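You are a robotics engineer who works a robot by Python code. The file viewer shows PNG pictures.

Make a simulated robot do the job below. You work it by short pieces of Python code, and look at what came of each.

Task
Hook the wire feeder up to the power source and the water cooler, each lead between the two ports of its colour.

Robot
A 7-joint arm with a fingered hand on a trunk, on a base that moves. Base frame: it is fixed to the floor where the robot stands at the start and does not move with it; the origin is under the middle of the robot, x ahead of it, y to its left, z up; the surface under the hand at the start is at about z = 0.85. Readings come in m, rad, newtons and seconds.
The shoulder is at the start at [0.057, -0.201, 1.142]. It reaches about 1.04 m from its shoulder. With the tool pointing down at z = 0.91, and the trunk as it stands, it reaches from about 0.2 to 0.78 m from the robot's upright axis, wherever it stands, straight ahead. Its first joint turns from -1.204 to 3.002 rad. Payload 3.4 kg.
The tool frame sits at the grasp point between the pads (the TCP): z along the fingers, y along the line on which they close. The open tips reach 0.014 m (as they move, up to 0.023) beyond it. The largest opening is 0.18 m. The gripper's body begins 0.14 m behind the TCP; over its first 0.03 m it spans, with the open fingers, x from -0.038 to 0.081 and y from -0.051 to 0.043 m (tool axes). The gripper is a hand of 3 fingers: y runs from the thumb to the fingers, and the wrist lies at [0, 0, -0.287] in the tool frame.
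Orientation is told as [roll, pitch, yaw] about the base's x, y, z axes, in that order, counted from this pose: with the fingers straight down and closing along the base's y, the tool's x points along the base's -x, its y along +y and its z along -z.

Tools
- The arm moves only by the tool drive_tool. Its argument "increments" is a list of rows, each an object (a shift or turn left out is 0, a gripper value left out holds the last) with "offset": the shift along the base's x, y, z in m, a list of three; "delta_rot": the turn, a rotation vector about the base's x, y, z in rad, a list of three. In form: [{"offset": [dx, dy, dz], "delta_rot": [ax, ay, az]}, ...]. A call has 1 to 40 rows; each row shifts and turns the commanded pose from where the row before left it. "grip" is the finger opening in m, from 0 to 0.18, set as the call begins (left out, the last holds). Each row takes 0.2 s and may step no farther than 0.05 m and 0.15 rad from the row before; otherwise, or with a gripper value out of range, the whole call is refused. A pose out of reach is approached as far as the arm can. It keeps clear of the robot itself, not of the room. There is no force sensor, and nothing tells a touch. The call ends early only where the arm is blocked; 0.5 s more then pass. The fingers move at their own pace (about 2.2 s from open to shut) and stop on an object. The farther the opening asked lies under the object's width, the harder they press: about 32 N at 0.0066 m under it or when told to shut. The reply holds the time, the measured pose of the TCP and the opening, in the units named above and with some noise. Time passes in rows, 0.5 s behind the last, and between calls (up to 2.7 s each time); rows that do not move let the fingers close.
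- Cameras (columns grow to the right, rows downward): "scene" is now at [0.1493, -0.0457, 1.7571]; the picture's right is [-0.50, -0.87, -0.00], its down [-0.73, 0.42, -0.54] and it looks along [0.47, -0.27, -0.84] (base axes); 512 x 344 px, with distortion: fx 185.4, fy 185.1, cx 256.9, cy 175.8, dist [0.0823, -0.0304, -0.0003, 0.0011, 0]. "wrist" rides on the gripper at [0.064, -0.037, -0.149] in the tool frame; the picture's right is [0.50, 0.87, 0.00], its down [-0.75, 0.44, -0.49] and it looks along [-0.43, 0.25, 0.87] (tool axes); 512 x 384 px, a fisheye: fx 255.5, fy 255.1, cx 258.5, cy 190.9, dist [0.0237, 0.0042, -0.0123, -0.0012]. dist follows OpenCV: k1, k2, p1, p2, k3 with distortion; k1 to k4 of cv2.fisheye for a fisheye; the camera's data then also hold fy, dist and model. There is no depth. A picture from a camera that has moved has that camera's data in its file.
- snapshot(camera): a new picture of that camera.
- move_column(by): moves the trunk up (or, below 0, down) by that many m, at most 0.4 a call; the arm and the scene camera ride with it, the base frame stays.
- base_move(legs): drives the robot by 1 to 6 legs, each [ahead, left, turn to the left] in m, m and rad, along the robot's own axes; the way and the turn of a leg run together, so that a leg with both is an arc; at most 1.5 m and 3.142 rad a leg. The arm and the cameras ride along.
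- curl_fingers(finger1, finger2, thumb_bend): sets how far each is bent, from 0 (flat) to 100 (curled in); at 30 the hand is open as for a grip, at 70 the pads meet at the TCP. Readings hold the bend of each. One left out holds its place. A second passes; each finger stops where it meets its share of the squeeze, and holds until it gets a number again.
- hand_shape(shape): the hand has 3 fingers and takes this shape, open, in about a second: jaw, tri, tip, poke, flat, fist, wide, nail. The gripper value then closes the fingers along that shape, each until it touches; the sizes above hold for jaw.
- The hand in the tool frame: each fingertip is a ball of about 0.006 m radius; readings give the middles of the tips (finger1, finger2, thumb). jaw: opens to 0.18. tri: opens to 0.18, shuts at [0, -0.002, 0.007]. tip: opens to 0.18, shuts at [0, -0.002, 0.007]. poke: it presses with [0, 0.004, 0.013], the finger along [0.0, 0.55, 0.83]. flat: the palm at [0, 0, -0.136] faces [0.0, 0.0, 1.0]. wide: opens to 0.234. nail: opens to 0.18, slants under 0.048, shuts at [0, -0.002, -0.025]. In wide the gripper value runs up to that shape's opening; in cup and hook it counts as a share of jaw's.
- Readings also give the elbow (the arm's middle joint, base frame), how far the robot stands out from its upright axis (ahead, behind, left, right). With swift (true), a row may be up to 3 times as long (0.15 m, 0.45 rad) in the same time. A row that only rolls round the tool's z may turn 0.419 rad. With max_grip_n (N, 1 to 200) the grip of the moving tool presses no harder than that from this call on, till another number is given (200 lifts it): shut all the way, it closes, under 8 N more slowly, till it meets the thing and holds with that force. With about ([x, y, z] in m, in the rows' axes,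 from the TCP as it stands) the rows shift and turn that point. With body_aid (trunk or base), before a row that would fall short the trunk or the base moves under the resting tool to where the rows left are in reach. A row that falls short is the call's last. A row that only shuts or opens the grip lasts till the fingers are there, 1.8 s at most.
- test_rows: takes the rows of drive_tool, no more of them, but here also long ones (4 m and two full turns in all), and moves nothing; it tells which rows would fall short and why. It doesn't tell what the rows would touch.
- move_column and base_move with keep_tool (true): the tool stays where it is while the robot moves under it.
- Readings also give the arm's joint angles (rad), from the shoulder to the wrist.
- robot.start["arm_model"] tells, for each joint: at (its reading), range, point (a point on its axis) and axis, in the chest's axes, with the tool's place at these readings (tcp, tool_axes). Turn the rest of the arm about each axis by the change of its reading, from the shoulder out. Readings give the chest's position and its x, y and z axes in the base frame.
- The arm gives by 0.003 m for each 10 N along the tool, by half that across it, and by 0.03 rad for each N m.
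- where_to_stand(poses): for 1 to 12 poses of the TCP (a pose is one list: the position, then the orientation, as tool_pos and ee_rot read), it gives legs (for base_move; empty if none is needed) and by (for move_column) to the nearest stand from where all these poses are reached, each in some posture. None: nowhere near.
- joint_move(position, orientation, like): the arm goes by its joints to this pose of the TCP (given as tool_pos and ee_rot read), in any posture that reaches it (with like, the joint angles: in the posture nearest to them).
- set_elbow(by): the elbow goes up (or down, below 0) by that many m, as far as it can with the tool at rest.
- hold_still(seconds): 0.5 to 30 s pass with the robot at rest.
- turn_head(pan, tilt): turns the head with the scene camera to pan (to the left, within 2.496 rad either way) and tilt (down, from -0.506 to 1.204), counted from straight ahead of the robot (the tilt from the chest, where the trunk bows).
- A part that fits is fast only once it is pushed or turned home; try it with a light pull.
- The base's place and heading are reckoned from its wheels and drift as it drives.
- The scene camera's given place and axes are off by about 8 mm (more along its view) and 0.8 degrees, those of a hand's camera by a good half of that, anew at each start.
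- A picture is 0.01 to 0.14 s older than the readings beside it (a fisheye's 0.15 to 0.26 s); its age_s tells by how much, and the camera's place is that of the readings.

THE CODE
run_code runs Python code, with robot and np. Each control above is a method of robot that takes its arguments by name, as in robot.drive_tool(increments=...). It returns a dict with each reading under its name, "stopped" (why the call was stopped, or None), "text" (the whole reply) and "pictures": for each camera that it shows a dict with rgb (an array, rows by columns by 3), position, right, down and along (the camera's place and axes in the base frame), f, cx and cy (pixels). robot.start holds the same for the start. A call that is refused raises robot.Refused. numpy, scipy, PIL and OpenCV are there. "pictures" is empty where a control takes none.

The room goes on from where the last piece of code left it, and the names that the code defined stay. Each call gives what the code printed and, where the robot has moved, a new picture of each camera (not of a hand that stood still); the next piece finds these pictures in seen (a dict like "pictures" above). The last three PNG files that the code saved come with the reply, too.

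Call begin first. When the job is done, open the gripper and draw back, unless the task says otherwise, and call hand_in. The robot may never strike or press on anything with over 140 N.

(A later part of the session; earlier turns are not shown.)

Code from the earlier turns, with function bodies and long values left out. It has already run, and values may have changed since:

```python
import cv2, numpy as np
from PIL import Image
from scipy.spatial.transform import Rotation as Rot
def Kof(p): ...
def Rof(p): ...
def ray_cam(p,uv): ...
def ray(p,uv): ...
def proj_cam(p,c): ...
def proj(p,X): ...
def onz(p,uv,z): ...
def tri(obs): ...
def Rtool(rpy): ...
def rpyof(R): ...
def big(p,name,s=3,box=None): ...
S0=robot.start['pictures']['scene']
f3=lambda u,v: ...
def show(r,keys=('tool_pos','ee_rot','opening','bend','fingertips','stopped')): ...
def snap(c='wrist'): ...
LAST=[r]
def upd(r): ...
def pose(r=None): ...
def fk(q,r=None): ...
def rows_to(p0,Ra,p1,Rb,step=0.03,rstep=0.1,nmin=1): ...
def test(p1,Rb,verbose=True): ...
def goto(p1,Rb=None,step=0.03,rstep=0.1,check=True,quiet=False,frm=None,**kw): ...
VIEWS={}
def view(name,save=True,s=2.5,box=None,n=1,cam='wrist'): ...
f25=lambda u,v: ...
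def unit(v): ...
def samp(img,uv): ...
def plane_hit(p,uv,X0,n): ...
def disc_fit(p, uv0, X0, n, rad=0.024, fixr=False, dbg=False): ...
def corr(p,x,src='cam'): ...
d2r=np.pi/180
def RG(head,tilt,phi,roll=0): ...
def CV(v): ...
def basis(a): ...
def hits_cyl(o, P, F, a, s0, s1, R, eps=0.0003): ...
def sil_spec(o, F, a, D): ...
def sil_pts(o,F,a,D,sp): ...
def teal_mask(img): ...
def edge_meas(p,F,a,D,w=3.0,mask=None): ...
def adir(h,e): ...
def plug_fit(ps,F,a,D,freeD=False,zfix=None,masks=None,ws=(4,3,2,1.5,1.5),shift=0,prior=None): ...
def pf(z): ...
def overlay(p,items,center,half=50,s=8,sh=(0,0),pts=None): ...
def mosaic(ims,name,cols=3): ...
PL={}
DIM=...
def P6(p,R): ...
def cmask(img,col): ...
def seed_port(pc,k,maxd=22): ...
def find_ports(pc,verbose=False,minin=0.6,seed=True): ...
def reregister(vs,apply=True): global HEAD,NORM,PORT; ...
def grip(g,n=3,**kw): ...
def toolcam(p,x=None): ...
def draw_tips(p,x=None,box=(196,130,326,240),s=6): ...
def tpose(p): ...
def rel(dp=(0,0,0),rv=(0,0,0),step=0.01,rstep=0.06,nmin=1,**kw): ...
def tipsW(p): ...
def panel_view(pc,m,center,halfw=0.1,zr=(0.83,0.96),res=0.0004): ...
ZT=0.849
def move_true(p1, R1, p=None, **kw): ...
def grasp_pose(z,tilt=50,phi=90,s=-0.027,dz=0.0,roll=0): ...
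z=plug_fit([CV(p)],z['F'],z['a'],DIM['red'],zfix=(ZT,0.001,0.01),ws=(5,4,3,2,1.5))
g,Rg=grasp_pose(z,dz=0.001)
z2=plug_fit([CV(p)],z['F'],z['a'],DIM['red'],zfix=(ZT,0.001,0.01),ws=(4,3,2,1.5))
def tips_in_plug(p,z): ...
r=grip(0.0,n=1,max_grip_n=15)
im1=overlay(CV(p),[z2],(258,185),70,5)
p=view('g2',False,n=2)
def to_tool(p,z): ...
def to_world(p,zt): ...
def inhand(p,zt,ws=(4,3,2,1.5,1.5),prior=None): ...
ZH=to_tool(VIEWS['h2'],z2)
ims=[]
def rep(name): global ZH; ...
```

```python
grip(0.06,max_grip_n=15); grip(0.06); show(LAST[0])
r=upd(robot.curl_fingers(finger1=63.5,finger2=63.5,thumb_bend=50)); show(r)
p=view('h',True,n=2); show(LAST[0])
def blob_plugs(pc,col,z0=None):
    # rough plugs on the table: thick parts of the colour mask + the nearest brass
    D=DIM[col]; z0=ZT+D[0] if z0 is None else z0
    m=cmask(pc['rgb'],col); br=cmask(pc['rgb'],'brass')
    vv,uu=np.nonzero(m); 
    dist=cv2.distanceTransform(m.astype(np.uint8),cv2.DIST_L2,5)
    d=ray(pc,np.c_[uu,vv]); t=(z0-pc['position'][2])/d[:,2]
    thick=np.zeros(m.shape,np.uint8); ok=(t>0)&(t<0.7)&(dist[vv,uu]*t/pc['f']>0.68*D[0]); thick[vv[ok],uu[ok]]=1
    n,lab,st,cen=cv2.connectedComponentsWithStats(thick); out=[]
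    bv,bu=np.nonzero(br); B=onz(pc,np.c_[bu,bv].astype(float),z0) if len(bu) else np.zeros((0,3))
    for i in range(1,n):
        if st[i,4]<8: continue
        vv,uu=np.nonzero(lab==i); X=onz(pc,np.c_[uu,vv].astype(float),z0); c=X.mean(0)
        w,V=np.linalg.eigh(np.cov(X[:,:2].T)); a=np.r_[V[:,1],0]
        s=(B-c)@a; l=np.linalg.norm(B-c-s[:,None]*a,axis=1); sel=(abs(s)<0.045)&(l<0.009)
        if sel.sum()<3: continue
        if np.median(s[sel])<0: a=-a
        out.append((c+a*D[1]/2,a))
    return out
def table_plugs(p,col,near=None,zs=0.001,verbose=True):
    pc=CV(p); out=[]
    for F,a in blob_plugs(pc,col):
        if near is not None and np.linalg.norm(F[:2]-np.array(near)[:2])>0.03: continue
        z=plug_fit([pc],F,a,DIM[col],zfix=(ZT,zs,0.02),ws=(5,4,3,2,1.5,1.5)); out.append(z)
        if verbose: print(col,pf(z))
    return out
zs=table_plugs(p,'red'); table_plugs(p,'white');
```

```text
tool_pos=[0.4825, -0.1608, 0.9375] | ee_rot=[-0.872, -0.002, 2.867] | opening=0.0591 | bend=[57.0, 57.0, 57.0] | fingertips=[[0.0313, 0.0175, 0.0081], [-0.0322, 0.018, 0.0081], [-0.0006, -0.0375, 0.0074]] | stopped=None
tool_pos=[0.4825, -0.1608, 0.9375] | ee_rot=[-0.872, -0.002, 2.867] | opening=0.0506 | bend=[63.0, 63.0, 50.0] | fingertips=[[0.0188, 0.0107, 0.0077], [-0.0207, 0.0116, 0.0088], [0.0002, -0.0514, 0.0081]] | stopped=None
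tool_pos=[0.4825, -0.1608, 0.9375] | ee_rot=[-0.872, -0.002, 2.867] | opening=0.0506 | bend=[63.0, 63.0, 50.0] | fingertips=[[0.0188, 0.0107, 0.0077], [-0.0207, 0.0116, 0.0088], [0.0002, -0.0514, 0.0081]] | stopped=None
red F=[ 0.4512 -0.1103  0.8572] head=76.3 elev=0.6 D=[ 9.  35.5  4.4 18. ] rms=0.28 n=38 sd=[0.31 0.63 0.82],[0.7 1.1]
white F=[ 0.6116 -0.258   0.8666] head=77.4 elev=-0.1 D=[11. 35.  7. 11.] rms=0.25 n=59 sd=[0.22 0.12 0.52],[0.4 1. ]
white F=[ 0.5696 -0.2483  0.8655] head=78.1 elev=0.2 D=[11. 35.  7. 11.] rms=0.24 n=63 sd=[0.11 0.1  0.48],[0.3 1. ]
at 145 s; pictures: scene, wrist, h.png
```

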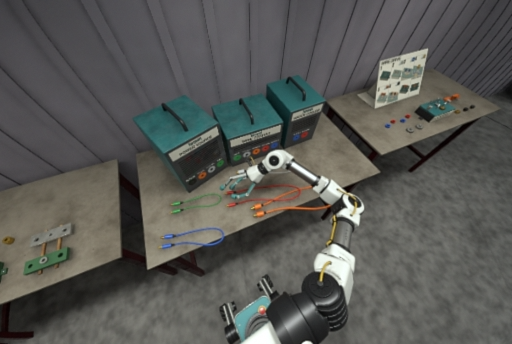

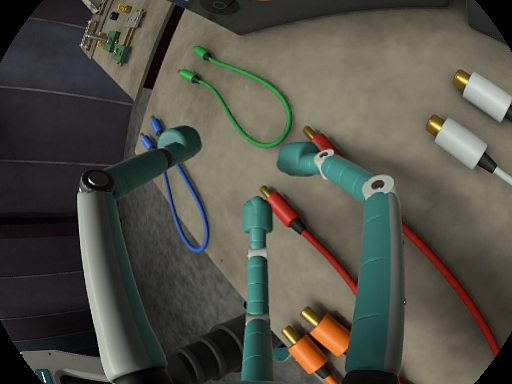

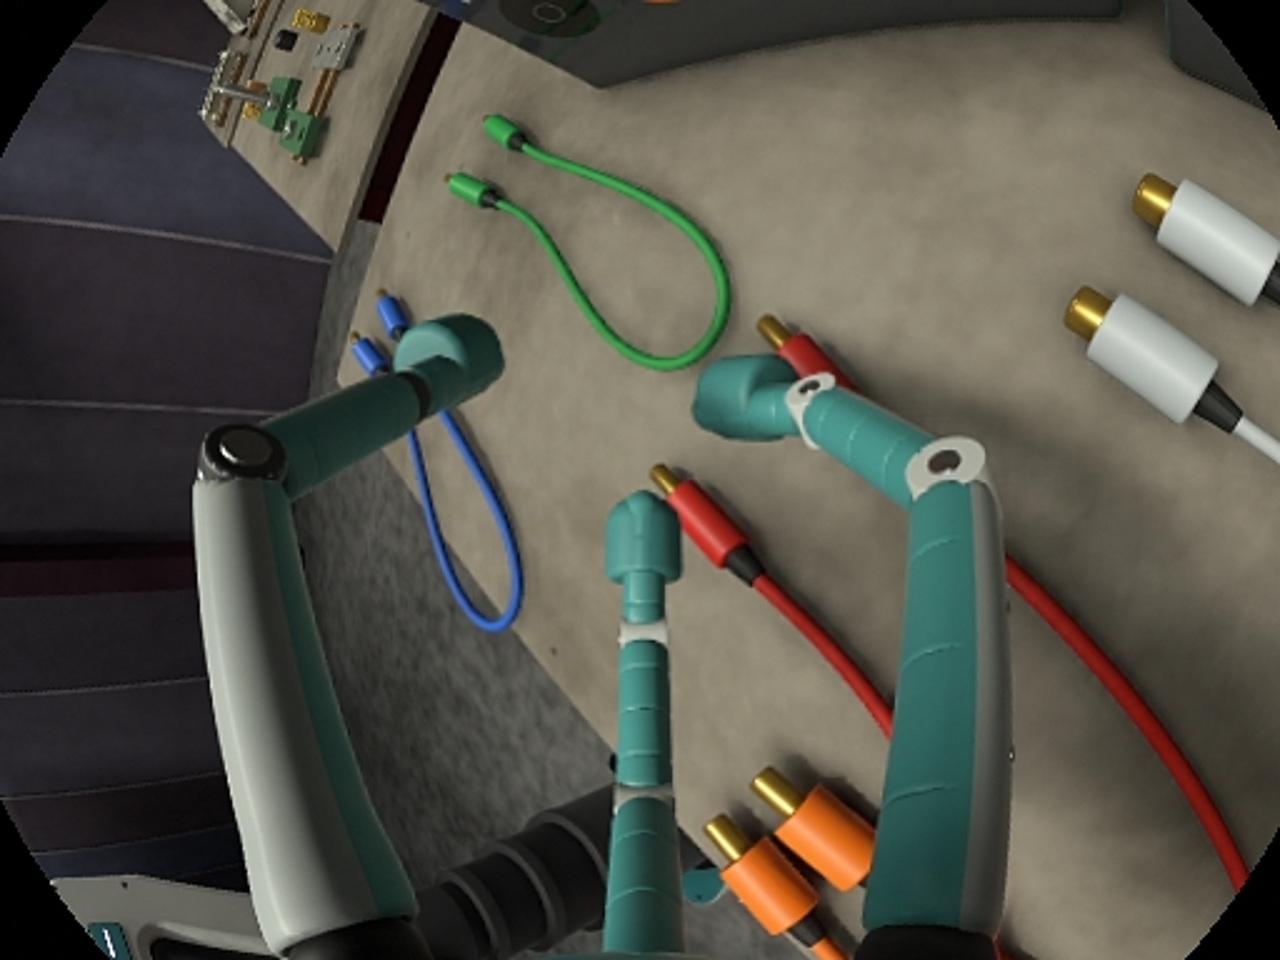

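```python
def curl(f1=None,f2=None,th=None):
    kw={}
    if f1 is not None: kw['finger1']=float(f1)
    if f2 is not None: kw['finger2']=float(f2)
    if th is not None: kw['thumb_bend']=float(th)
    return upd(robot.curl_fingers(**kw))
z=table_plugs(VIEWS['g6'],'red',near=[0.49,-0.125])[0]
g,Rg=grasp_pose(z)
move_true(g+[0,0,0.018],Rg)
p=view('h',False,n=2)
z=plug_fit([CV(p)],z['F'],z['a'],DIM['red'],zfix=(ZT-0.001,0.001,0.01),ws=(5,4,3,2,1.5)); print(pf(z))
g,Rg=grasp_pose(z,dz=0.0005)
move_true(g,Rg,p,step=0.005)
p=view('h2',False,n=2)
z2=plug_fit([CV(p)],z['F'],z['a'],DIM['red'],zfix=(ZT-0.001,0.001,0.01),ws=(4,3,2,1.5)); print(pf(z2)); print(tips_in_plug(p,z2))
ZH=to_tool(p,z2); ims=[]; rep('h2')
curl(65.3,65.3); view('g0',False,n=2); show(LAST[0]); rep('g0')
rel([0,0,-0.0015]); view('g0b',False,n=2); show(LAST[0]); rep('g0b')
r=curl(68,68); view('g1',False,n=2); show(LAST[0]); rep('g1')
rel([0,0,0.025],step=0.005); view('g2',False,n=2); show(LAST[0]); rep('g2')
robot.hold_still(seconds=10); view('g3',False,n=2); show(LAST[0]); rep('g3')
mosaic(ims,'a.png')
```

```text
Traceback (most recent call last):
  File "code24", line 8, in <module>
    z=table_plugs(VIEWS['g6'],'red',near=[0.49,-0.125])[0]
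      ~~~~~~~~~~~~~~~~~~~~~~~~~~~~~~~~~~~~~~~~~~~~~~~~~^^^
IndexError: list index out of range
at 145 s; pictures: none, as the robot has not moved
```

```python
zs=table_plugs(VIEWS['g6'],'red')
print(blob_plugs(CV('g6'),'red'))
pc=CV('g6'); print(onz(pc,np.array([316.,141]),0.857),onz(pc,np.array([305.,129]),0.857))
```

```text
[]
[ 0.5221 -0.1436  0.857 ] [ 0.5291 -0.127   0.857 ]
at 145 s; pictures: none, as the robot has not moved
```

```python
img=VIEWS['g6']['rgb']; o=img.copy(); o[cmask(img,'red')]=(255,0,255); o[cmask(img,'brass')]=(0,255,255)
mosaic([cv2.resize(i[100:260,240:400],None,fx=4,fy=4,interpolation=cv2.INTER_NEAREST) for i in (img,o)],'a.png')
```

```text
at 145 s; pictures: a.png
```

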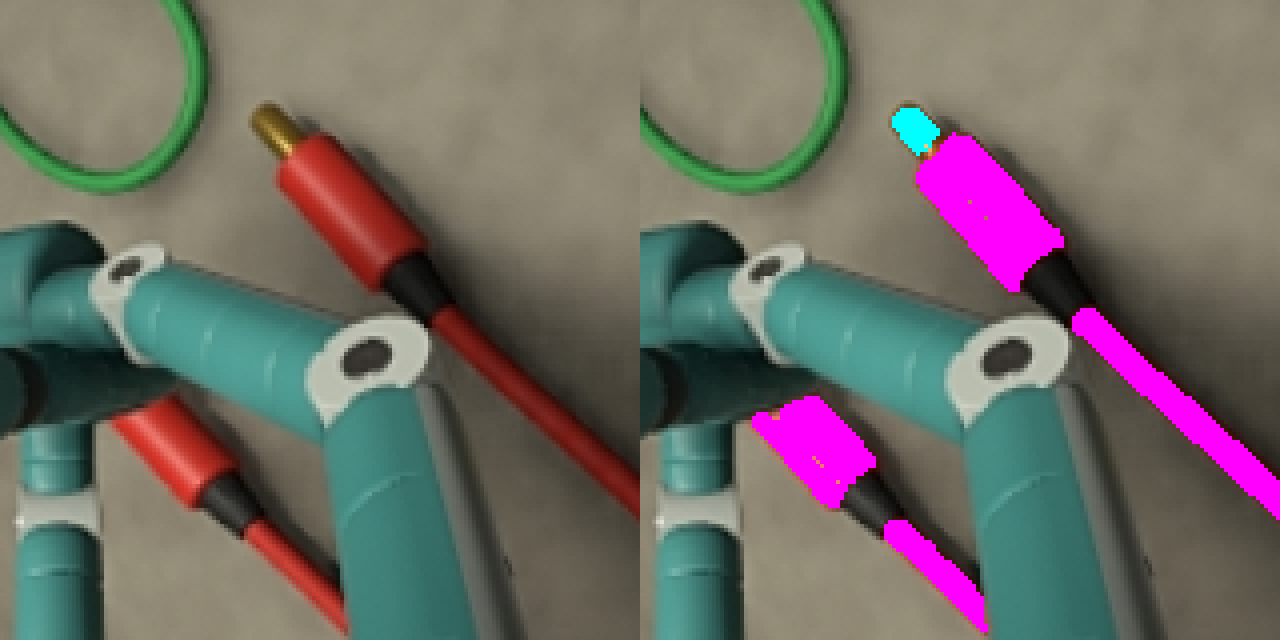

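```python
def blob_plugs(pc,col,z0=None):
    D=DIM[col]; z0=ZT+D[0] if z0 is None else z0
    m=cv2.morphologyEx(cmask(pc['rgb'],col).astype(np.uint8),cv2.MORPH_CLOSE,np.ones((3,3))); br=cmask(pc['rgb'],'brass')
    n,lab,st,cen=cv2.connectedComponentsWithStats(m); out=[]
    bv,bu=np.nonzero(br); B=onz(pc,np.c_[bu,bv].astype(float),z0) if len(bu) else np.zeros((0,3))
    for i in range(1,n):
        if st[i,4]<40 or st[i,4]>9000: continue
        vv,uu=np.nonzero(lab==i); X=onz(pc,np.c_[uu,vv].astype(float),z0); c=X.mean(0)
        w,V=np.linalg.eigh(np.cov(X[:,:2].T)); ext=np.sqrt(12*w)
        if not(0.022<ext[1]<0.07 and 0.010<ext[0]<0.045): continue
        dd=np.linalg.norm(B-c,axis=1); sel=(dd<0.04)
        if sel.sum()<3: continue
        j=dd.argmin(); sel=np.linalg.norm(B-B[j],axis=1)<0.015
        a=unit(B[sel].mean(0)-c)
        out.append((c+a*D[1]/2,a))
    return out
z=table_plugs(VIEWS['g6'],'red',near=[0.52,-0.14])[0]
g,Rg=grasp_pose(z)
move_true(g+[0,0,0.018],Rg)
p=view('h',False,n=2)
z=plug_fit([CV(p)],z['F'],z['a'],DIM['red'],zfix=(ZT-0.001,0.001,0.01),ws=(5,4,3,2,1.5)); print(pf(z))
g,Rg=grasp_pose(z,dz=0.0005)
move_true(g,Rg,p,step=0.005)
p=view('h2',False,n=2)
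z2=plug_fit([CV(p)],z['F'],z['a'],DIM['red'],zfix=(ZT-0.001,0.001,0.01),ws=(4,3,2,1.5)); print(pf(z2)); print(tips_in_plug(p,z2))
ZH=to_tool(p,z2); ims=[]; rep('h2')
curl(65.3,65.3); view('g0',False,n=2); show(LAST[0]); rep('g0')
rel([0,0,-0.0015]); view('g0b',False,n=2); show(LAST[0]); rep('g0b')
r=curl(68,68); view('g1',False,n=2); show(LAST[0]); rep('g1')
rel([0,0,0.025],step=0.005); view('g2',False,n=2); show(LAST[0]); rep('g2')
robot.hold_still(seconds=10); view('g3',False,n=2); show(LAST[0]); rep('g3')
mosaic(ims,'a.png')
```

```text
red F=[ 0.5228 -0.1423  0.8547] head=67.8 elev=-1.4 D=[ 9.  35.5  4.4 18. ] rms=0.15 n=59 sd=[0.07 0.39 0.63],[0.3 0.7]
F=[ 0.5223 -0.1427  0.8541] head=68.1 elev=-1.0 D=[ 9.  35.5  4.4 18. ] rms=0.22 n=51 sd=[0.1  0.47 0.52],[0.3 0.4]
F=[ 0.5227 -0.1449  0.8573] head=67.9 elev=-0.4 D=[ 9.  35.5  4.4 18. ] rms=0.28 n=56 sd=[0.09 0.55 0.52],[0.3 0.4]
[[-27.7 -18.   -0.5]
 [-27.4  19.   -1. ]
 [ 13.4   1.3  48.1]]
h2 F=[ 0.5228 -0.1449  0.8574] head=68.2 elev=-1.3 D=[ 9.  35.5  4.4 18. ] rms=0.27 n=54 sd=[0.12 0.65 0.64],[0.3 0.6] tool F [ 0.0013 -0.0058  0.0281] a [-0.0045 -0.6216  0.7833] [-27.7 -17.7  -1.1 -27.3  19.2  -1.5  12.7   1.3  48.2]
tool_pos=[0.5138, -0.1661, 0.8688] | ee_rot=[-0.876, 0.004, 2.758] | opening=0.0501 | bend=[65.0, 65.0, 50.0] | fingertips=[[0.0149, 0.0121, 0.0052], [-0.0145, 0.0119, 0.0049], [0.0002, -0.0514, 0.0081]] | stopped=None
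g0 F=[ 0.5199 -0.1444  0.8552] head=69.7 elev=-0.8 D=[ 9.  35.5  4.4 18. ] rms=0.24 n=47 sd=[0.13 0.67 0.67],[0.4 0.7] tool F [-0.0018 -0.0044  0.0292] a [-0.031  -0.629   0.7768] [-29.6 -15.8   2.3 -28.8  13.6   2.5  13.1  -2.2  49.8]
tool_pos=[0.512, -0.1682, 0.87] | ee_rot=[-0.878, 0.004, 2.758] | opening=0.0496 | bend=[65.0, 65.0, 50.0] | fingertips=[[0.0145, 0.0118, 0.006], [-0.0153, 0.0108, 0.0066], [0.0002, -0.0514, 0.0081]] | stopped=None
g0b F=[ 0.5201 -0.1425  0.8539] head=69.4 elev=-0.6 D=[ 9.  35.5  4.4 18. ] rms=0.22 n=48 sd=[0.13 0.68 0.67],[0.4 0.6] tool F [-0.0021 -0.0052  0.0295] a [-0.0264 -0.6315  0.7749] [-29.4 -15.8   1.7 -27.5  14.    2.   12.5  -2.4  49.3]
tool_pos=[0.5131, -0.1658, 0.8681] | ee_rot=[-0.878, 0.004, 2.758] | opening=0.0454 | bend=[66.0, 66.0, 50.0] | fingertips=[[0.0129, 0.0083, 0.0074], [-0.0134, 0.0075, 0.0091], [0.0002, -0.0514, 0.0081]] | stopped=None
g1 F=[ 0.5219 -0.1455  0.8596] head=61.7 elev=9.8 D=[ 9.  35.5  4.4 18. ] rms=0.32 n=36 sd=[0.14 0.67 0.68],[0.7 1.2] tool F [ 0.0019 -0.0081  0.0229] a [ 0.1083 -0.7576  0.6437] [-21.2 -13.4   0.9 -22.4  12.9   0.6  23.1   3.6  39.3]
tool_pos=[0.5131, -0.1648, 0.8903] | ee_rot=[-0.874, 0.001, 2.756] | opening=0.0495 | bend=[65.0, 65.0, 50.0] | fingertips=[[0.013, 0.0131, 0.0093], [-0.0136, 0.0105, 0.0094], [0.0002, -0.0514, 0.0081]] | stopped=None
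g2 F=[ 0.5222 -0.1405  0.8741] head=66.2 elev=2.6 D=[ 9.  35.5  4.4 18. ] rms=0.23 n=44 sd=[0.12 0.64 0.67],[0.5 0.8] tool F [-0.0009 -0.0054  0.0319] a [ 0.0314 -0.6756  0.7366] [-28.7 -14.8   1.7 -27.7  11.8   3.5  13.6  -0.6  50. ]
tool_pos=[0.5121, -0.1668, 0.8904] | ee_rot=[-0.874, 0.001, 2.756] | opening=0.0495 | bend=[65.0, 65.0, 50.0] | fingertips=[[0.013, 0.0131, 0.0093], [-0.0136, 0.0105, 0.0094], [0.0002, -0.0514, 0.0081]] | stopped=None
g3 F=[ 0.5212 -0.1415  0.8749] head=66.1 elev=3.1 D=[ 9.  35.5  4.4 18. ] rms=0.22 n=44 sd=[0.12 0.63 0.66],[0.5 0.8] tool F [-0.001  -0.0055  0.0319] a [ 0.0338 -0.6828  0.7298] [-28.7 -14.9   1.9 -27.8  11.7   3.7  14.   -0.6  49.8]
at 168 s; pictures: scene, wrist, a.png
```

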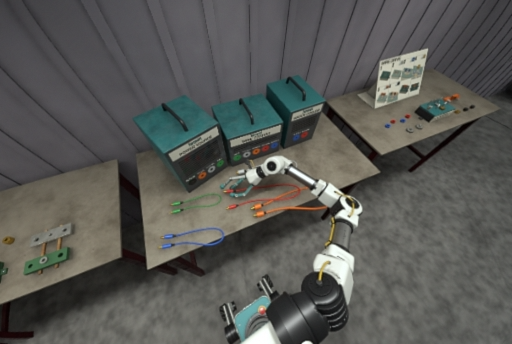

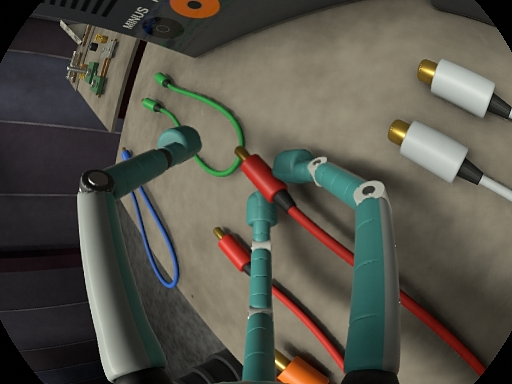

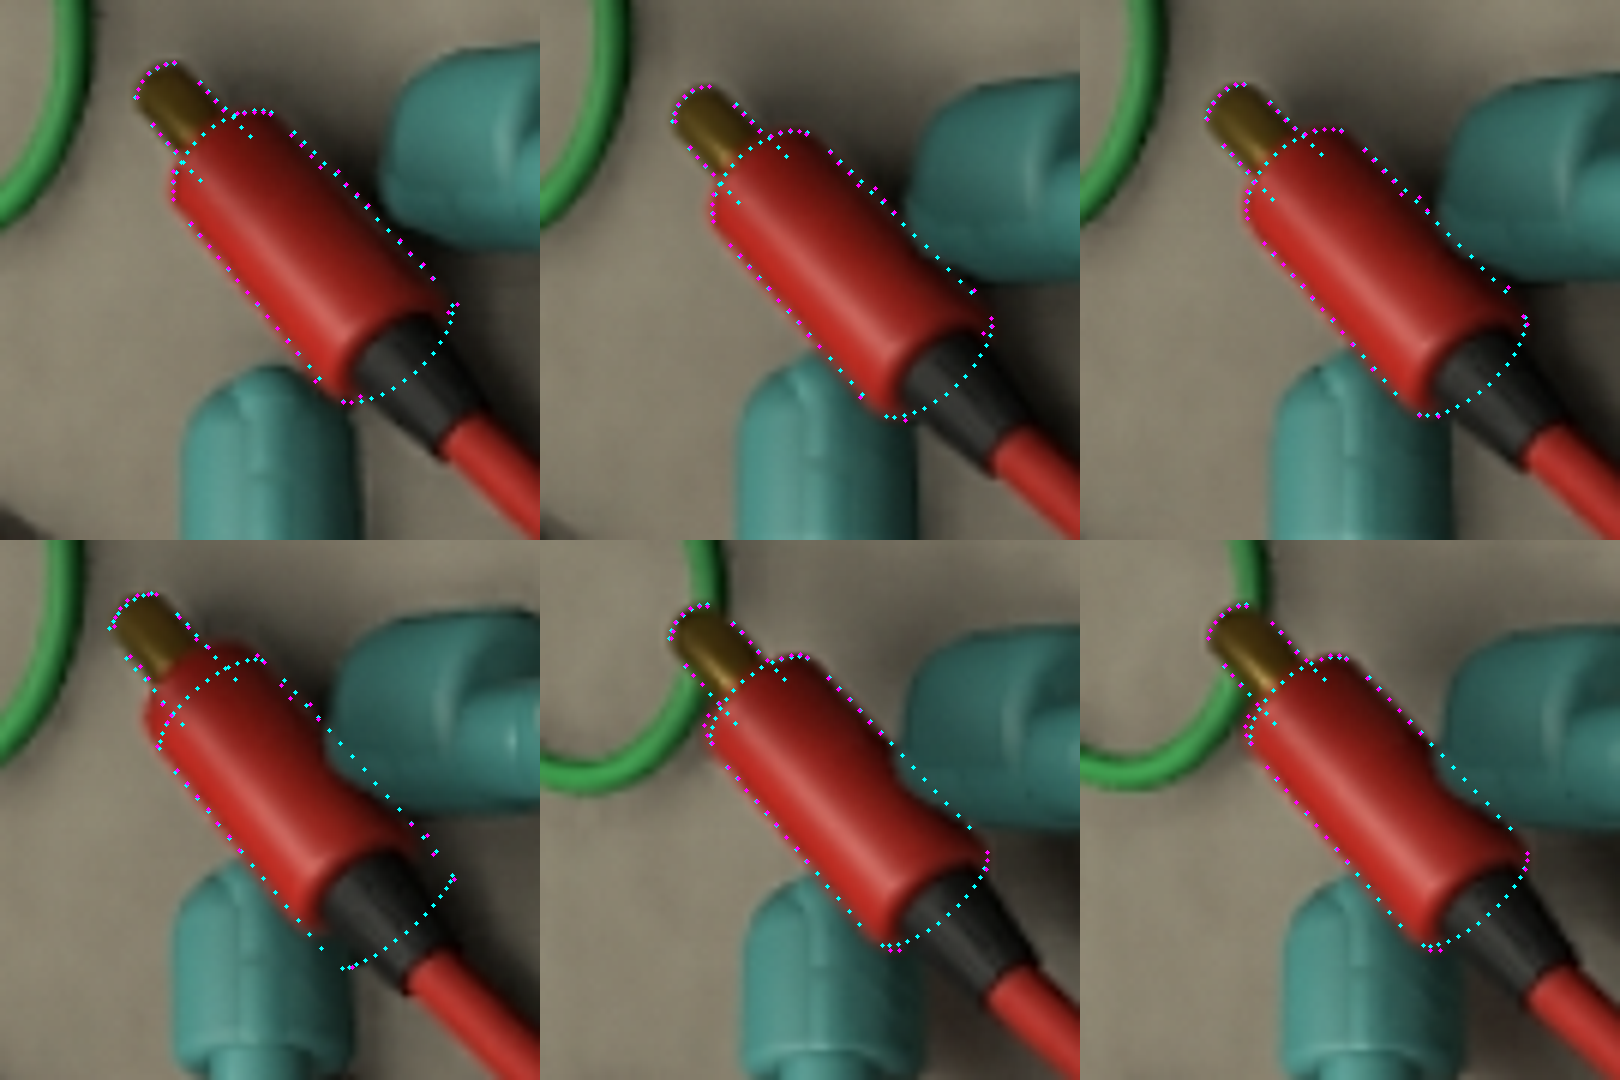

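```python
def topview(p,name=None,xr=(0.1,0.8),yr=(0.35,-1.0),res=0.001,z=0.853):
    xs=np.arange(xr[1],xr[0],-res); ys=np.arange(yr[0],yr[1],-res)
    X=np.stack(np.broadcast_arrays(xs[:,None],ys[None,:],z),-1)
    uv=proj(p,X.reshape(-1,3)).reshape(len(xs),len(ys),2).astype(np.float32)
    im=cv2.remap(p['rgb'],uv[...,0],uv[...,1],cv2.INTER_CUBIC)
    for x in np.arange(np.ceil(xr[0]*10)/10,xr[1],0.1):
        i=int(round((xr[1]-x)/res)); im[min(i,len(xs)-1),::4]=(255,255,0); cv2.putText(im,'%.1f'%x,(2,i-2),0,0.45,(255,255,0),1)
    for y in np.arange(np.floor(yr[0]*10)/10,yr[1],-0.1):
        j=int(round((yr[0]-y)/res)); im[::4,min(j,len(ys)-1)]=(255,255,0); cv2.putText(im,'%.1f'%y,(j+2,12),0,0.45,(255,255,0),1)
    if name: Image.fromarray(im).save(name)
    return im
def top(name='top.png',**kw):
    p=view('S',False,cam='scene',n=2); return topview(p,name,**kw)
topview(S0,'top0.png')
rel([-0.02,0,0.12],step=0.01); view('g4',False,n=2); ims=[]; show(LAST[0]); rep('g4')
top(); mosaic(ims,'a.png')
```

```text
tool_pos=[0.494, -0.1669, 1.01] | ee_rot=[-0.874, 0.001, 2.756] | opening=0.0492 | bend=[65.0, 65.0, 50.0] | fingertips=[[0.013, 0.0131, 0.0093], [-0.0138, 0.0125, 0.0098], [0.0002, -0.0514, 0.0081]] | stopped=None
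g4 F=[ 0.5026 -0.1411  0.9982] head=66.3 elev=12.3 D=[ 9.  35.5  4.4 18. ] rms=0.21 n=49 sd=[0.1  0.52 0.51],[0.5 0.9] tool F [-0.0013 -0.0078  0.0291] a [ 0.0296 -0.7908  0.6113] [-28.2 -15.1   2.8 -28.2  11.7   2.9  21.7  -1.   43.2]
at 173 s; pictures: scene, wrist, top0.png, top.png, a.png
```

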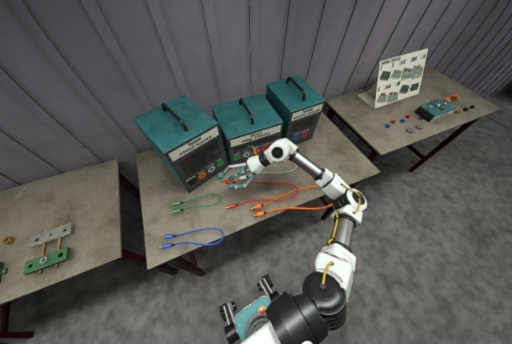

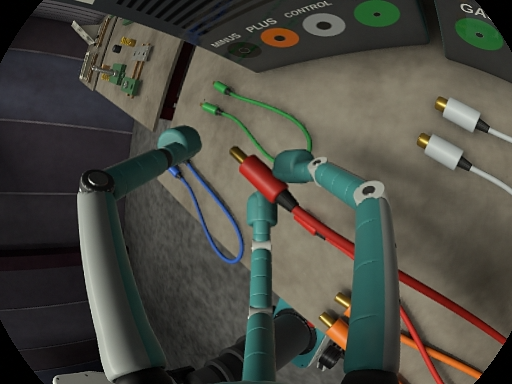

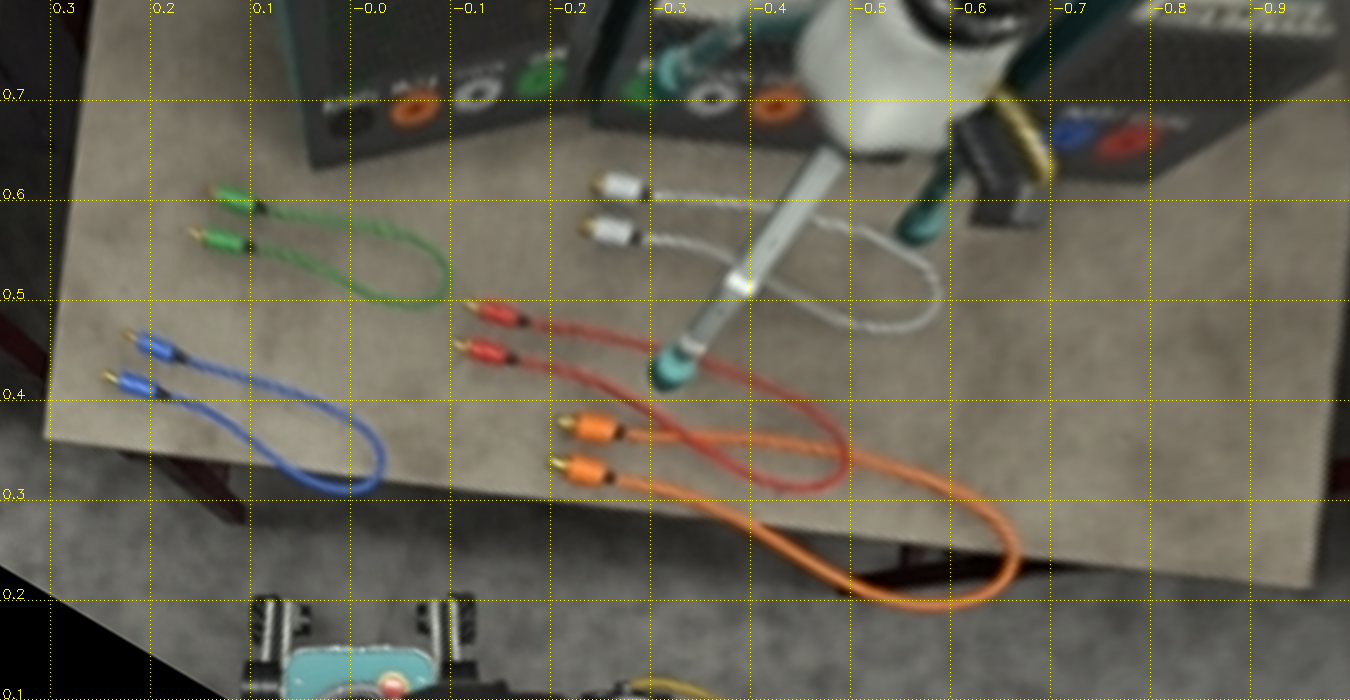

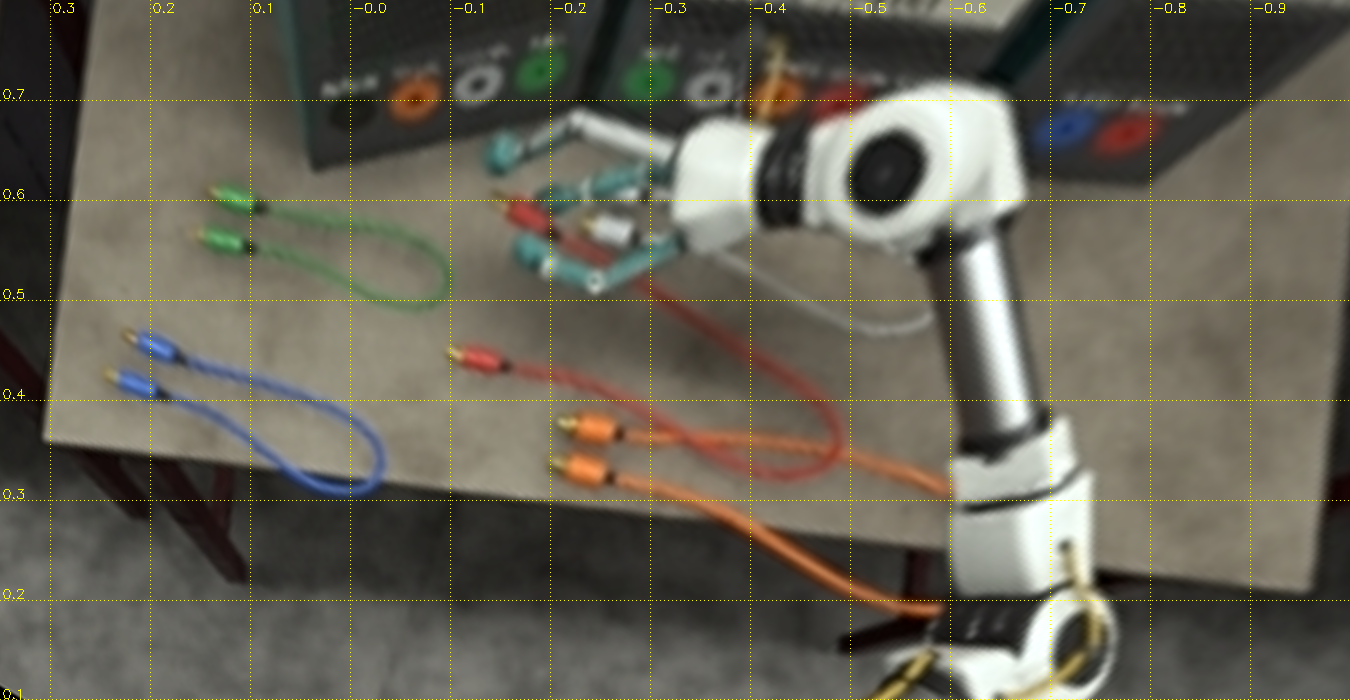

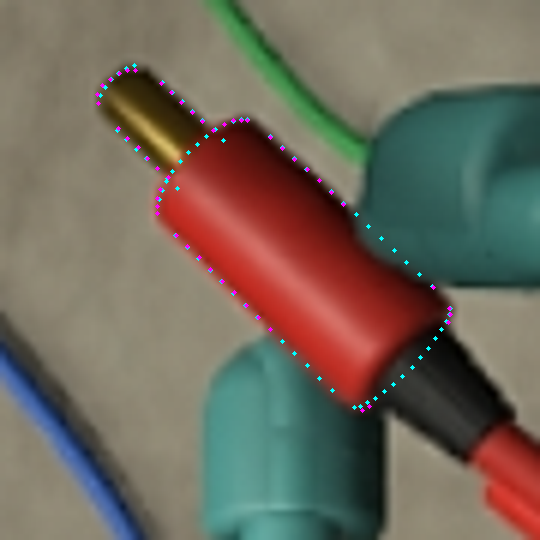

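```python
ims=[]
for b in (63,65,66,67,68):
    curl(th=b); view('g5',False,n=2); show(LAST[0],('bend','fingertips')); rep('g5')
mosaic(ims,'a.png')
```

```text
bend=[68.0, 64.0, 63.0] | fingertips=[[0.0097, 0.0044, 0.0072], [-0.0069, 0.0242, 0.0082], [-0.0002, -0.0235, 0.0079]]
g5 F=[ 0.5065 -0.1568  1.016 ] head=67.7 elev=9.1 D=[ 9.  35.5  4.4 18. ] rms=0.34 n=16 sd=[0.23 0.66 0.66],[0.8 1.5] tool F [ 0.0083 -0.013   0.0075] a [ 0.0052 -0.7555  0.6551] [-13.3  -1.5 -11.1 -27.7  15.  -24.9   8.2   8.5   6.6]
bend=[70.0, 64.0, 66.0] | fingertips=[[0.005, 0.0066, 0.0054], [-0.0033, 0.0333, 0.0049], [-0.0004, -0.017, 0.008]]
g5 F=[ 0.5121 -0.1859  1.0441] head=83.0 elev=-21.9 D=[ 9.  35.5  4.4 18. ] rms=0.34 n=14 sd=[0.12 0.74 0.82],[0.6 0.5] tool F [ 0.0244 -0.0185 -0.0295] a [-0.2426 -0.2907  0.9255] [ 29.7  15.9 -33.   23.5  28.4 -57.2  40.3  16.6 -11.1]
bend=[68.0, 67.0, 66.0] | fingertips=[[0.0108, 0.0046, 0.0075], [0.0064, 0.0368, 0.0011], [-0.0011, -0.0171, 0.0083]]
g5 F=[ 0.516  -0.1926  1.0566] head=85.9 elev=-39.9 D=[ 9.  35.5  4.4 18. ] rms=0.19 n=19 sd=[  7.65  78.53 100.37],[181.4 174.8] tool F [ 0.0307 -0.0249 -0.041 ] a [-0.2381  0.0217  0.971 ] [ 52.5  13.2 -26.3  48.   25.2 -56.8  55.6  20.1  -2.7]
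bend=[68.0, 67.0, 67.0] | fingertips=[[0.0108, 0.0046, 0.0075], [0.0064, 0.0368, 0.0011], [0.0, -0.0138, 0.0081]]
g5 F=[ 0.5216 -0.1821  1.0572] head=61.3 elev=3.7 D=[ 9.  35.5  4.4 18. ] rms=0.17 n=19 sd=[0.47 2.59 3.56],[ 4.8 10.7] tool F [ 0.0319 -0.0329 -0.0324] a [ 0.115  -0.6869  0.7176] [  0.4  21.6 -54.6 -26.8  23.  -73.4  12.2  33.8 -41.7]
bend=[68.0, 67.0, 68.0] | fingertips=[[0.0108, 0.0046, 0.0075], [0.0064, 0.0368, 0.0011], [-0.0005, -0.0107, 0.0071]]
g5 F=[ 0.5239 -0.1702  1.0488] head=63.7 elev=-5.4 D=[ 9.  35.5  4.4 18. ] rms=0.30 n=24 sd=[0.14 1.09 0.89],[0.5 0.6] tool F [ 0.0295 -0.0342 -0.0179] a [ 0.0742 -0.566   0.8211] [ -2.5  18.2 -46.5 -26.3  20.6 -69.4   5.   30.2 -33.8]
at 181 s; pictures: scene, wrist, a.png
```

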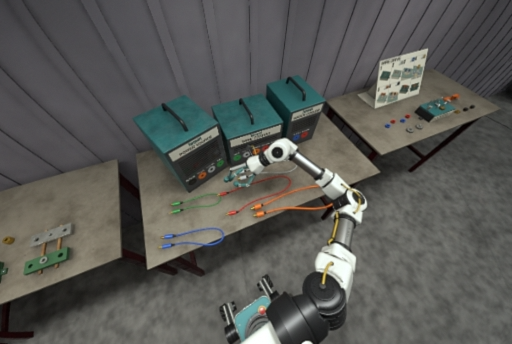

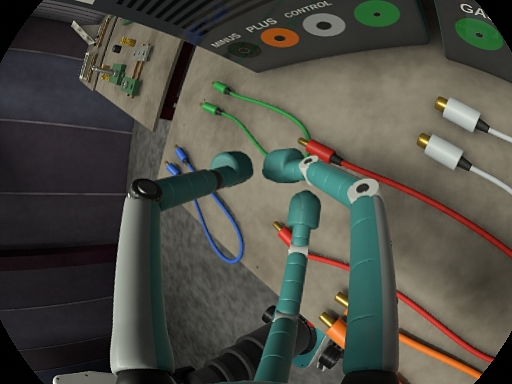

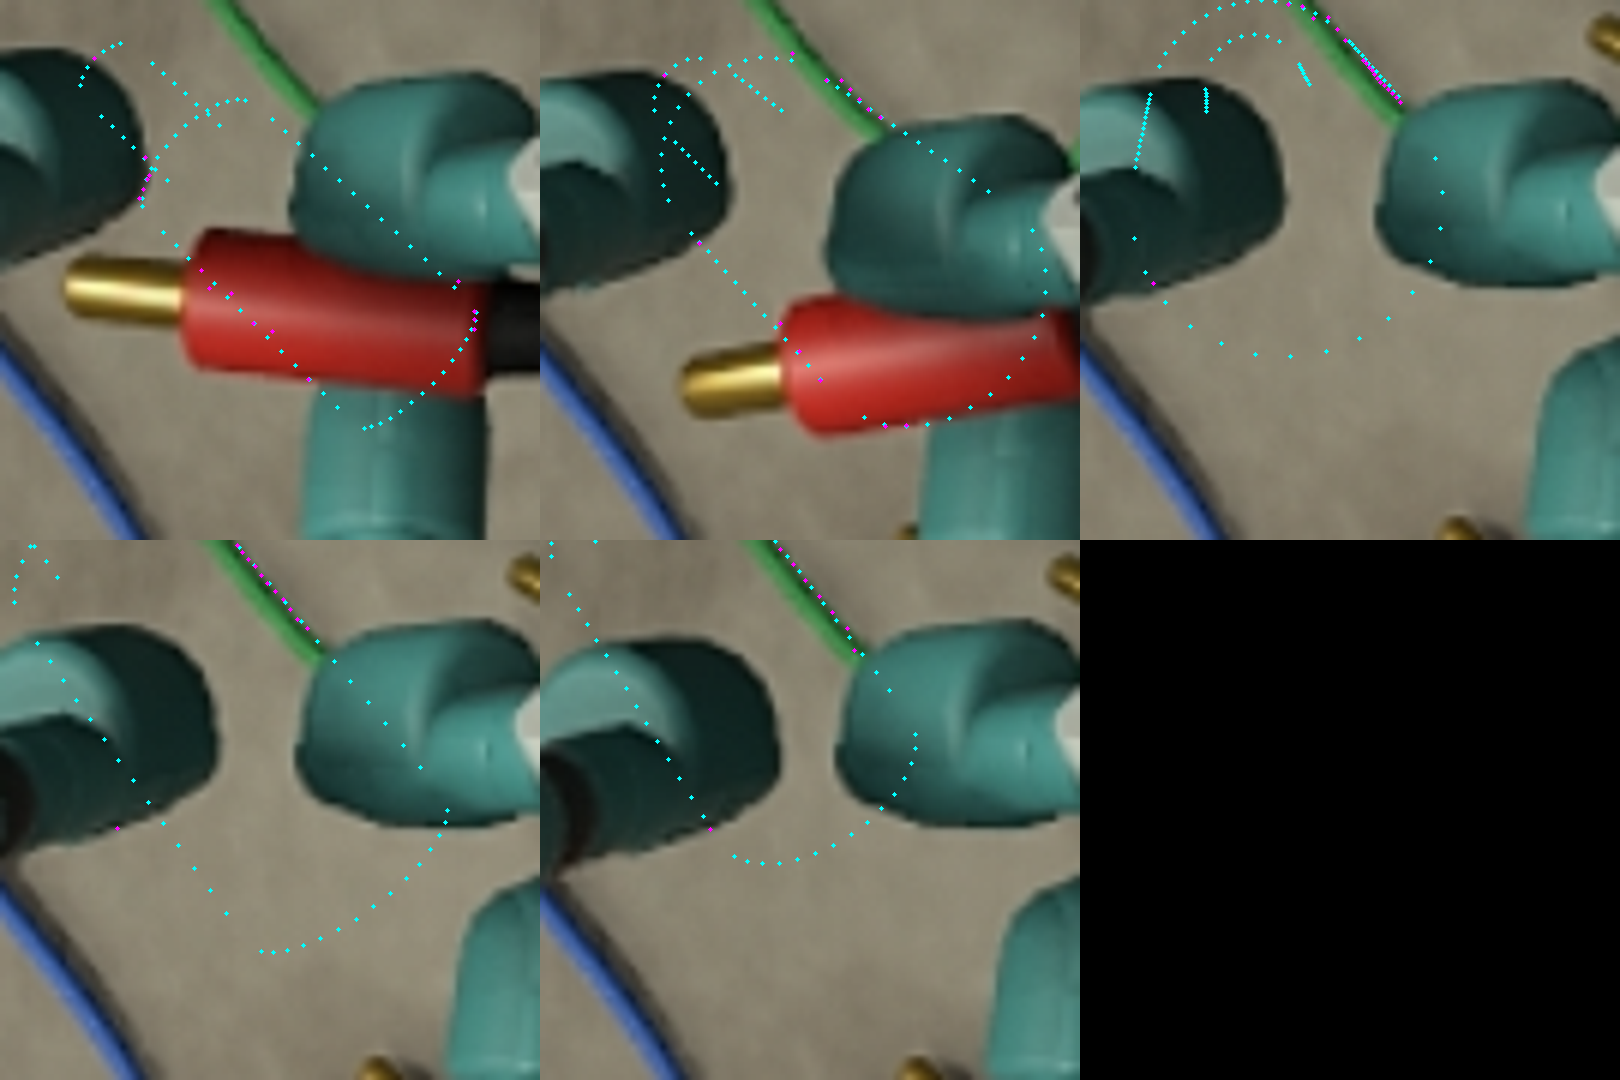

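```python
upd(robot.hand_shape(shape='tri')); grip(0.03,max_grip_n=10); grip(0.03); show(LAST[0])
zs=table_plugs(VIEWS['g5'],'red')
top()
def track(p,z,ws=(6,5,4,3,2,1.5),**kw): return plug_fit([CV(p)],z['F'],z['a'],z['D'],ws=ws,**kw)
```

```text
tool_pos=[0.494, -0.1669, 1.0101] | ee_rot=[-0.874, 0.002, 2.758] | opening=0.0294 | bend=[63.0, 63.0, 64.0] | fingertips=[[0.0172, 0.0108, 0.007], [-0.0189, 0.0117, 0.007], [-0.0004, -0.021, 0.0084]] | stopped=None
red F=[ 0.5309 -0.1037  0.8565] head=79.9 elev=-0.7 D=[ 9.  35.5  4.4 18. ] rms=0.24 n=58 sd=[0.09 0.56 0.87],[0.3 0.8]
red F=[ 0.4106 -0.0928  0.8576] head=74.4 elev=0.1 D=[ 9.  35.5  4.4 18. ] rms=0.24 n=30 sd=[0.42 0.76 0.98],[0.9 1.1]
at 185 s; pictures: scene, wrist, top.png
```

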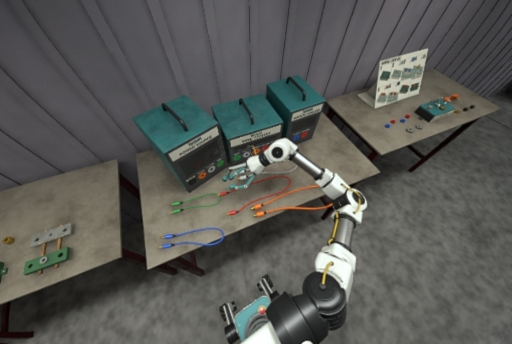

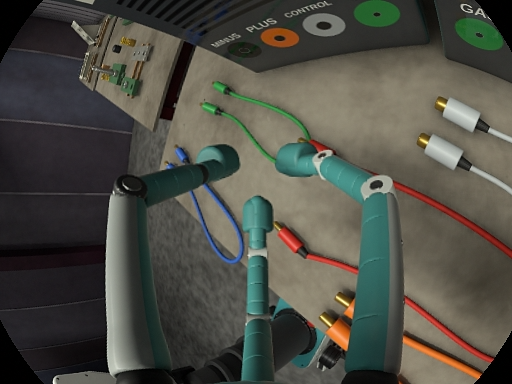

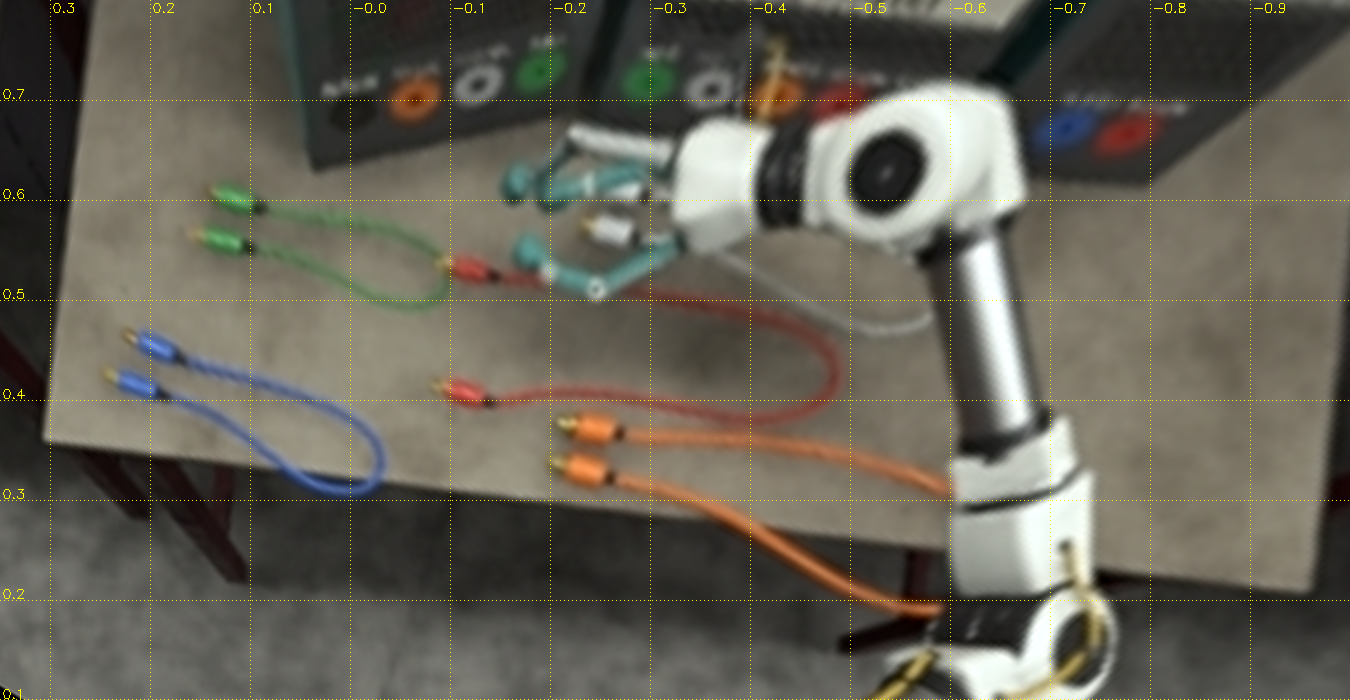

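```python
def approach(z,tilt=50,phi=90,s=-0.027,dz=-0.0005,opening=None,hover=0.05,zt=None):
    zt=ZT-0.001 if zt is None else zt
    g,Rg=grasp_pose(z,tilt,phi,s)
    goto(g+[0,0,hover],Rg,step=0.025,quiet=True)
    p=view('h',False); z=track(p,z,zfix=(zt,0.001,0.02)); 
    g,Rg=grasp_pose(z,tilt,phi,s)
    move_true(g+[0,0,0.02],Rg,p)
    p=view('h',False,n=2); z=track(p,z,ws=(4,3,2,1.5),zfix=(zt,0.001,0.02)); print('hover',pf(z))
    g,Rg=grasp_pose(z,tilt,phi,s,dz=0.002)
    move_true(g,Rg,p,step=0.005)
    p=view('h2',False,n=2); z=track(p,z,ws=(4,3,2,1.5),zfix=(zt,0.001,0.02)); print('down ',pf(z)); T=tips_in_plug(p,z); print(T.ravel())
    return p,z
z=zs[1]
p,z=approach(z,55)
ZH=to_tool(p,z); ims=[]; rep('h2')
grip(0.024); view('g0',False,n=2); show(LAST[0],('fingertips',)); rep('g0')
mosaic(ims,'a.png')
```

```text
hover F=[ 0.4076 -0.1015  0.8554] head=75.0 elev=-2.2 D=[ 9.  35.5  4.4 18. ] rms=0.19 n=46 sd=[0.14 0.57 0.57],[0.3 0.5]
down  F=[ 0.4084 -0.0994  0.8564] head=74.7 elev=-1.5 D=[ 9.  35.5  4.4 18. ] rms=0.27 n=52 sd=[0.15 0.61 0.53],[0.4 0.5]
[-28.1 -17.8   1.3 -28.7  18.3   0.5  -9.4  -0.1  27. ]
h2 F=[ 0.4081 -0.0979  0.855 ] head=74.6 elev=-1.8 D=[ 9.  35.5  4.4 18. ] rms=0.28 n=54 sd=[0.19 0.74 0.65],[0.4 0.6] tool F [-0.0013 -0.0034  0.0331] a [ 0.0024 -0.5473  0.8369] [-29.6 -18.5   2.4 -30.2  17.6   1.7 -11.1  -0.9  28.3]
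fingertips=[[0.0161, 0.01, 0.0081], [-0.0158, 0.0086, 0.007], [-0.0001, -0.019, 0.0071]]
g0 F=[ 0.4073 -0.0943  0.8522] head=74.2 elev=-1.1 D=[ 9.  35.5  4.4 18. ] rms=0.27 n=43 sd=[0.19 0.77 0.7 ],[0.4 0.6] tool F [-0.0029 -0.0029  0.0374] a [ 0.0109 -0.5573  0.8302] [-31.3 -19.4   5.7 -31.8  12.5   7.4 -16.1  -3.   30.3]
at 193 s; pictures: scene, wrist, a.png
```

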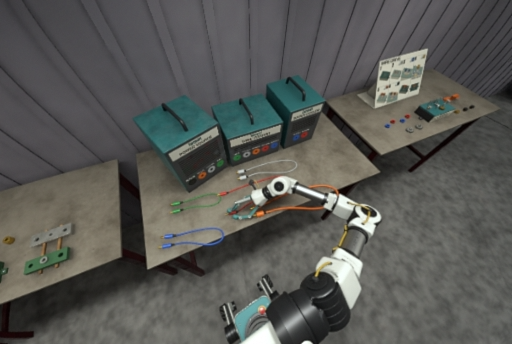

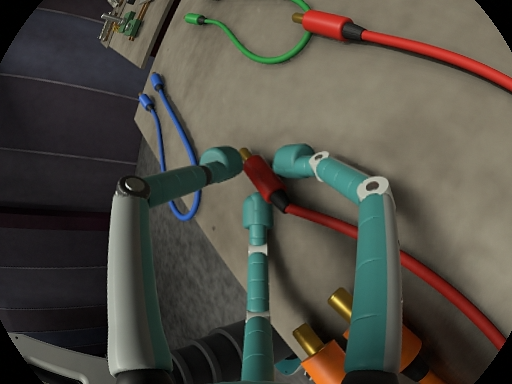

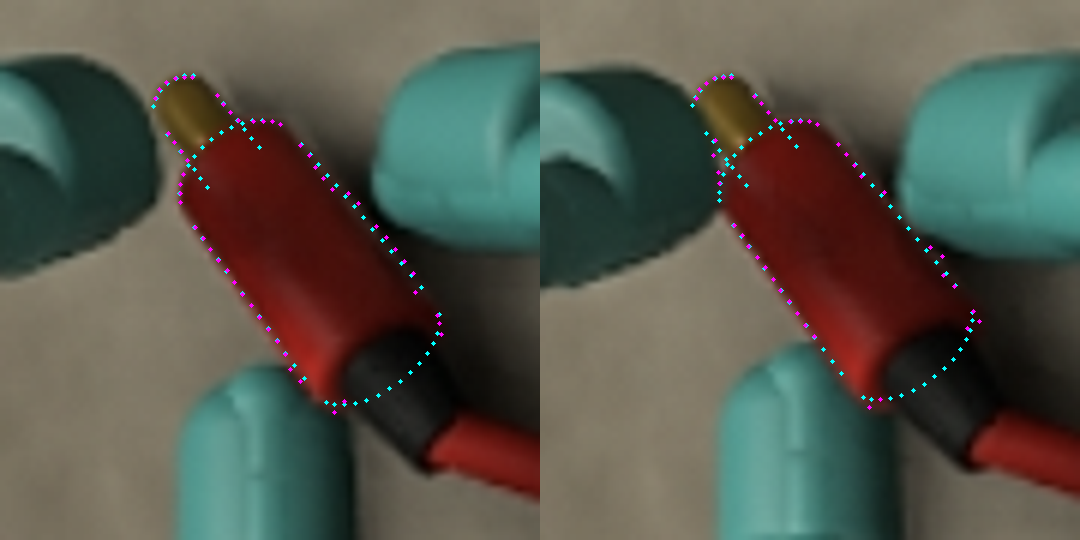

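```python
def crop(p,c=(258,180),half=45,s=5): return overlay(p,[],c,half,s)
def st(tag=''):
    p=view('_s',False,n=2); print(tag,'tcp',tpose(p)[0],'tips',np.round(np.array(LAST[0]['fingertips'])*1000,1).ravel(),'tipz',tipsW(p)[:,2],'op',LAST[0]['opening']); ims.append(crop(p)); return p
ims=[]
st('start')
rel([0,0,-0.0025]); st('low')
grip(0.0,n=1,max_grip_n=8); st('shut8')
rel([0,0,0.008],step=0.003); st('lift')
grip(0.0,max_grip_n=12); st('12')
grip(0.0,max_grip_n=16); st('16')
robot.hold_still(seconds=10); st('16 wait')
grip(0.0,max_grip_n=20); st('20')
mosaic(ims,'a.png',4)
```

```text
start tcp [ 0.4016 -0.1263  0.8712] tips [ 16.1  10.    8.1 -15.8   8.6   7.   -0.1 -19.    7.1] tipz [0.8584 0.8602 0.8827] op 0.024
low tcp [ 0.4021 -0.1271  0.8683] tips [ 15.4   8.1   6.9 -16.4   7.9   7.2  -0.1 -19.    7.1] tipz [0.8577 0.8577 0.8798] op 0.0239
shut8 tcp [ 0.4021 -0.1267  0.8679] tips [ 12.1   6.6   7.8 -12.4   5.    7.   -0.4  -9.6   5.6] tipz [0.858  0.8598 0.8725] op 0.015
lift tcp [ 0.4013 -0.1275  0.8746] tips [ 12.7   6.1   6.5 -12.4   7.1   6.8  -0.3  -9.5   6.2] tipz [0.8659 0.8648 0.8788] op 0.0143
12 tcp [ 0.4013 -0.1275  0.8745] tips [ 12.7   6.1   6.5 -12.4   7.1   6.8  -0.2  -7.4   5. ] tipz [0.8658 0.8648 0.8777] op 0.0146
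16 tcp [ 0.4013 -0.1275  0.8744] tips [ 12.7   6.1   6.5 -13.    8.1   7.3  -0.3  -7.    4.3] tipz [0.8657 0.8636 0.8776] op 0.014
16 wait tcp [ 0.4013 -0.1275  0.8744] tips [ 12.7   6.1   6.5 -12.5   8.1   6.2   0.2  -7.4   6. ] tipz [0.8657 0.8642 0.877 ] op 0.0132
20 tcp [ 0.4013 -0.1275  0.8744] tips [ 11.1   6.7   6.9 -11.8   7.9   6.8  -0.5  -6.1   6.6] tipz [0.8649 0.864  0.8756] op 0.013
at 212 s; pictures: scene, wrist, a.png
```

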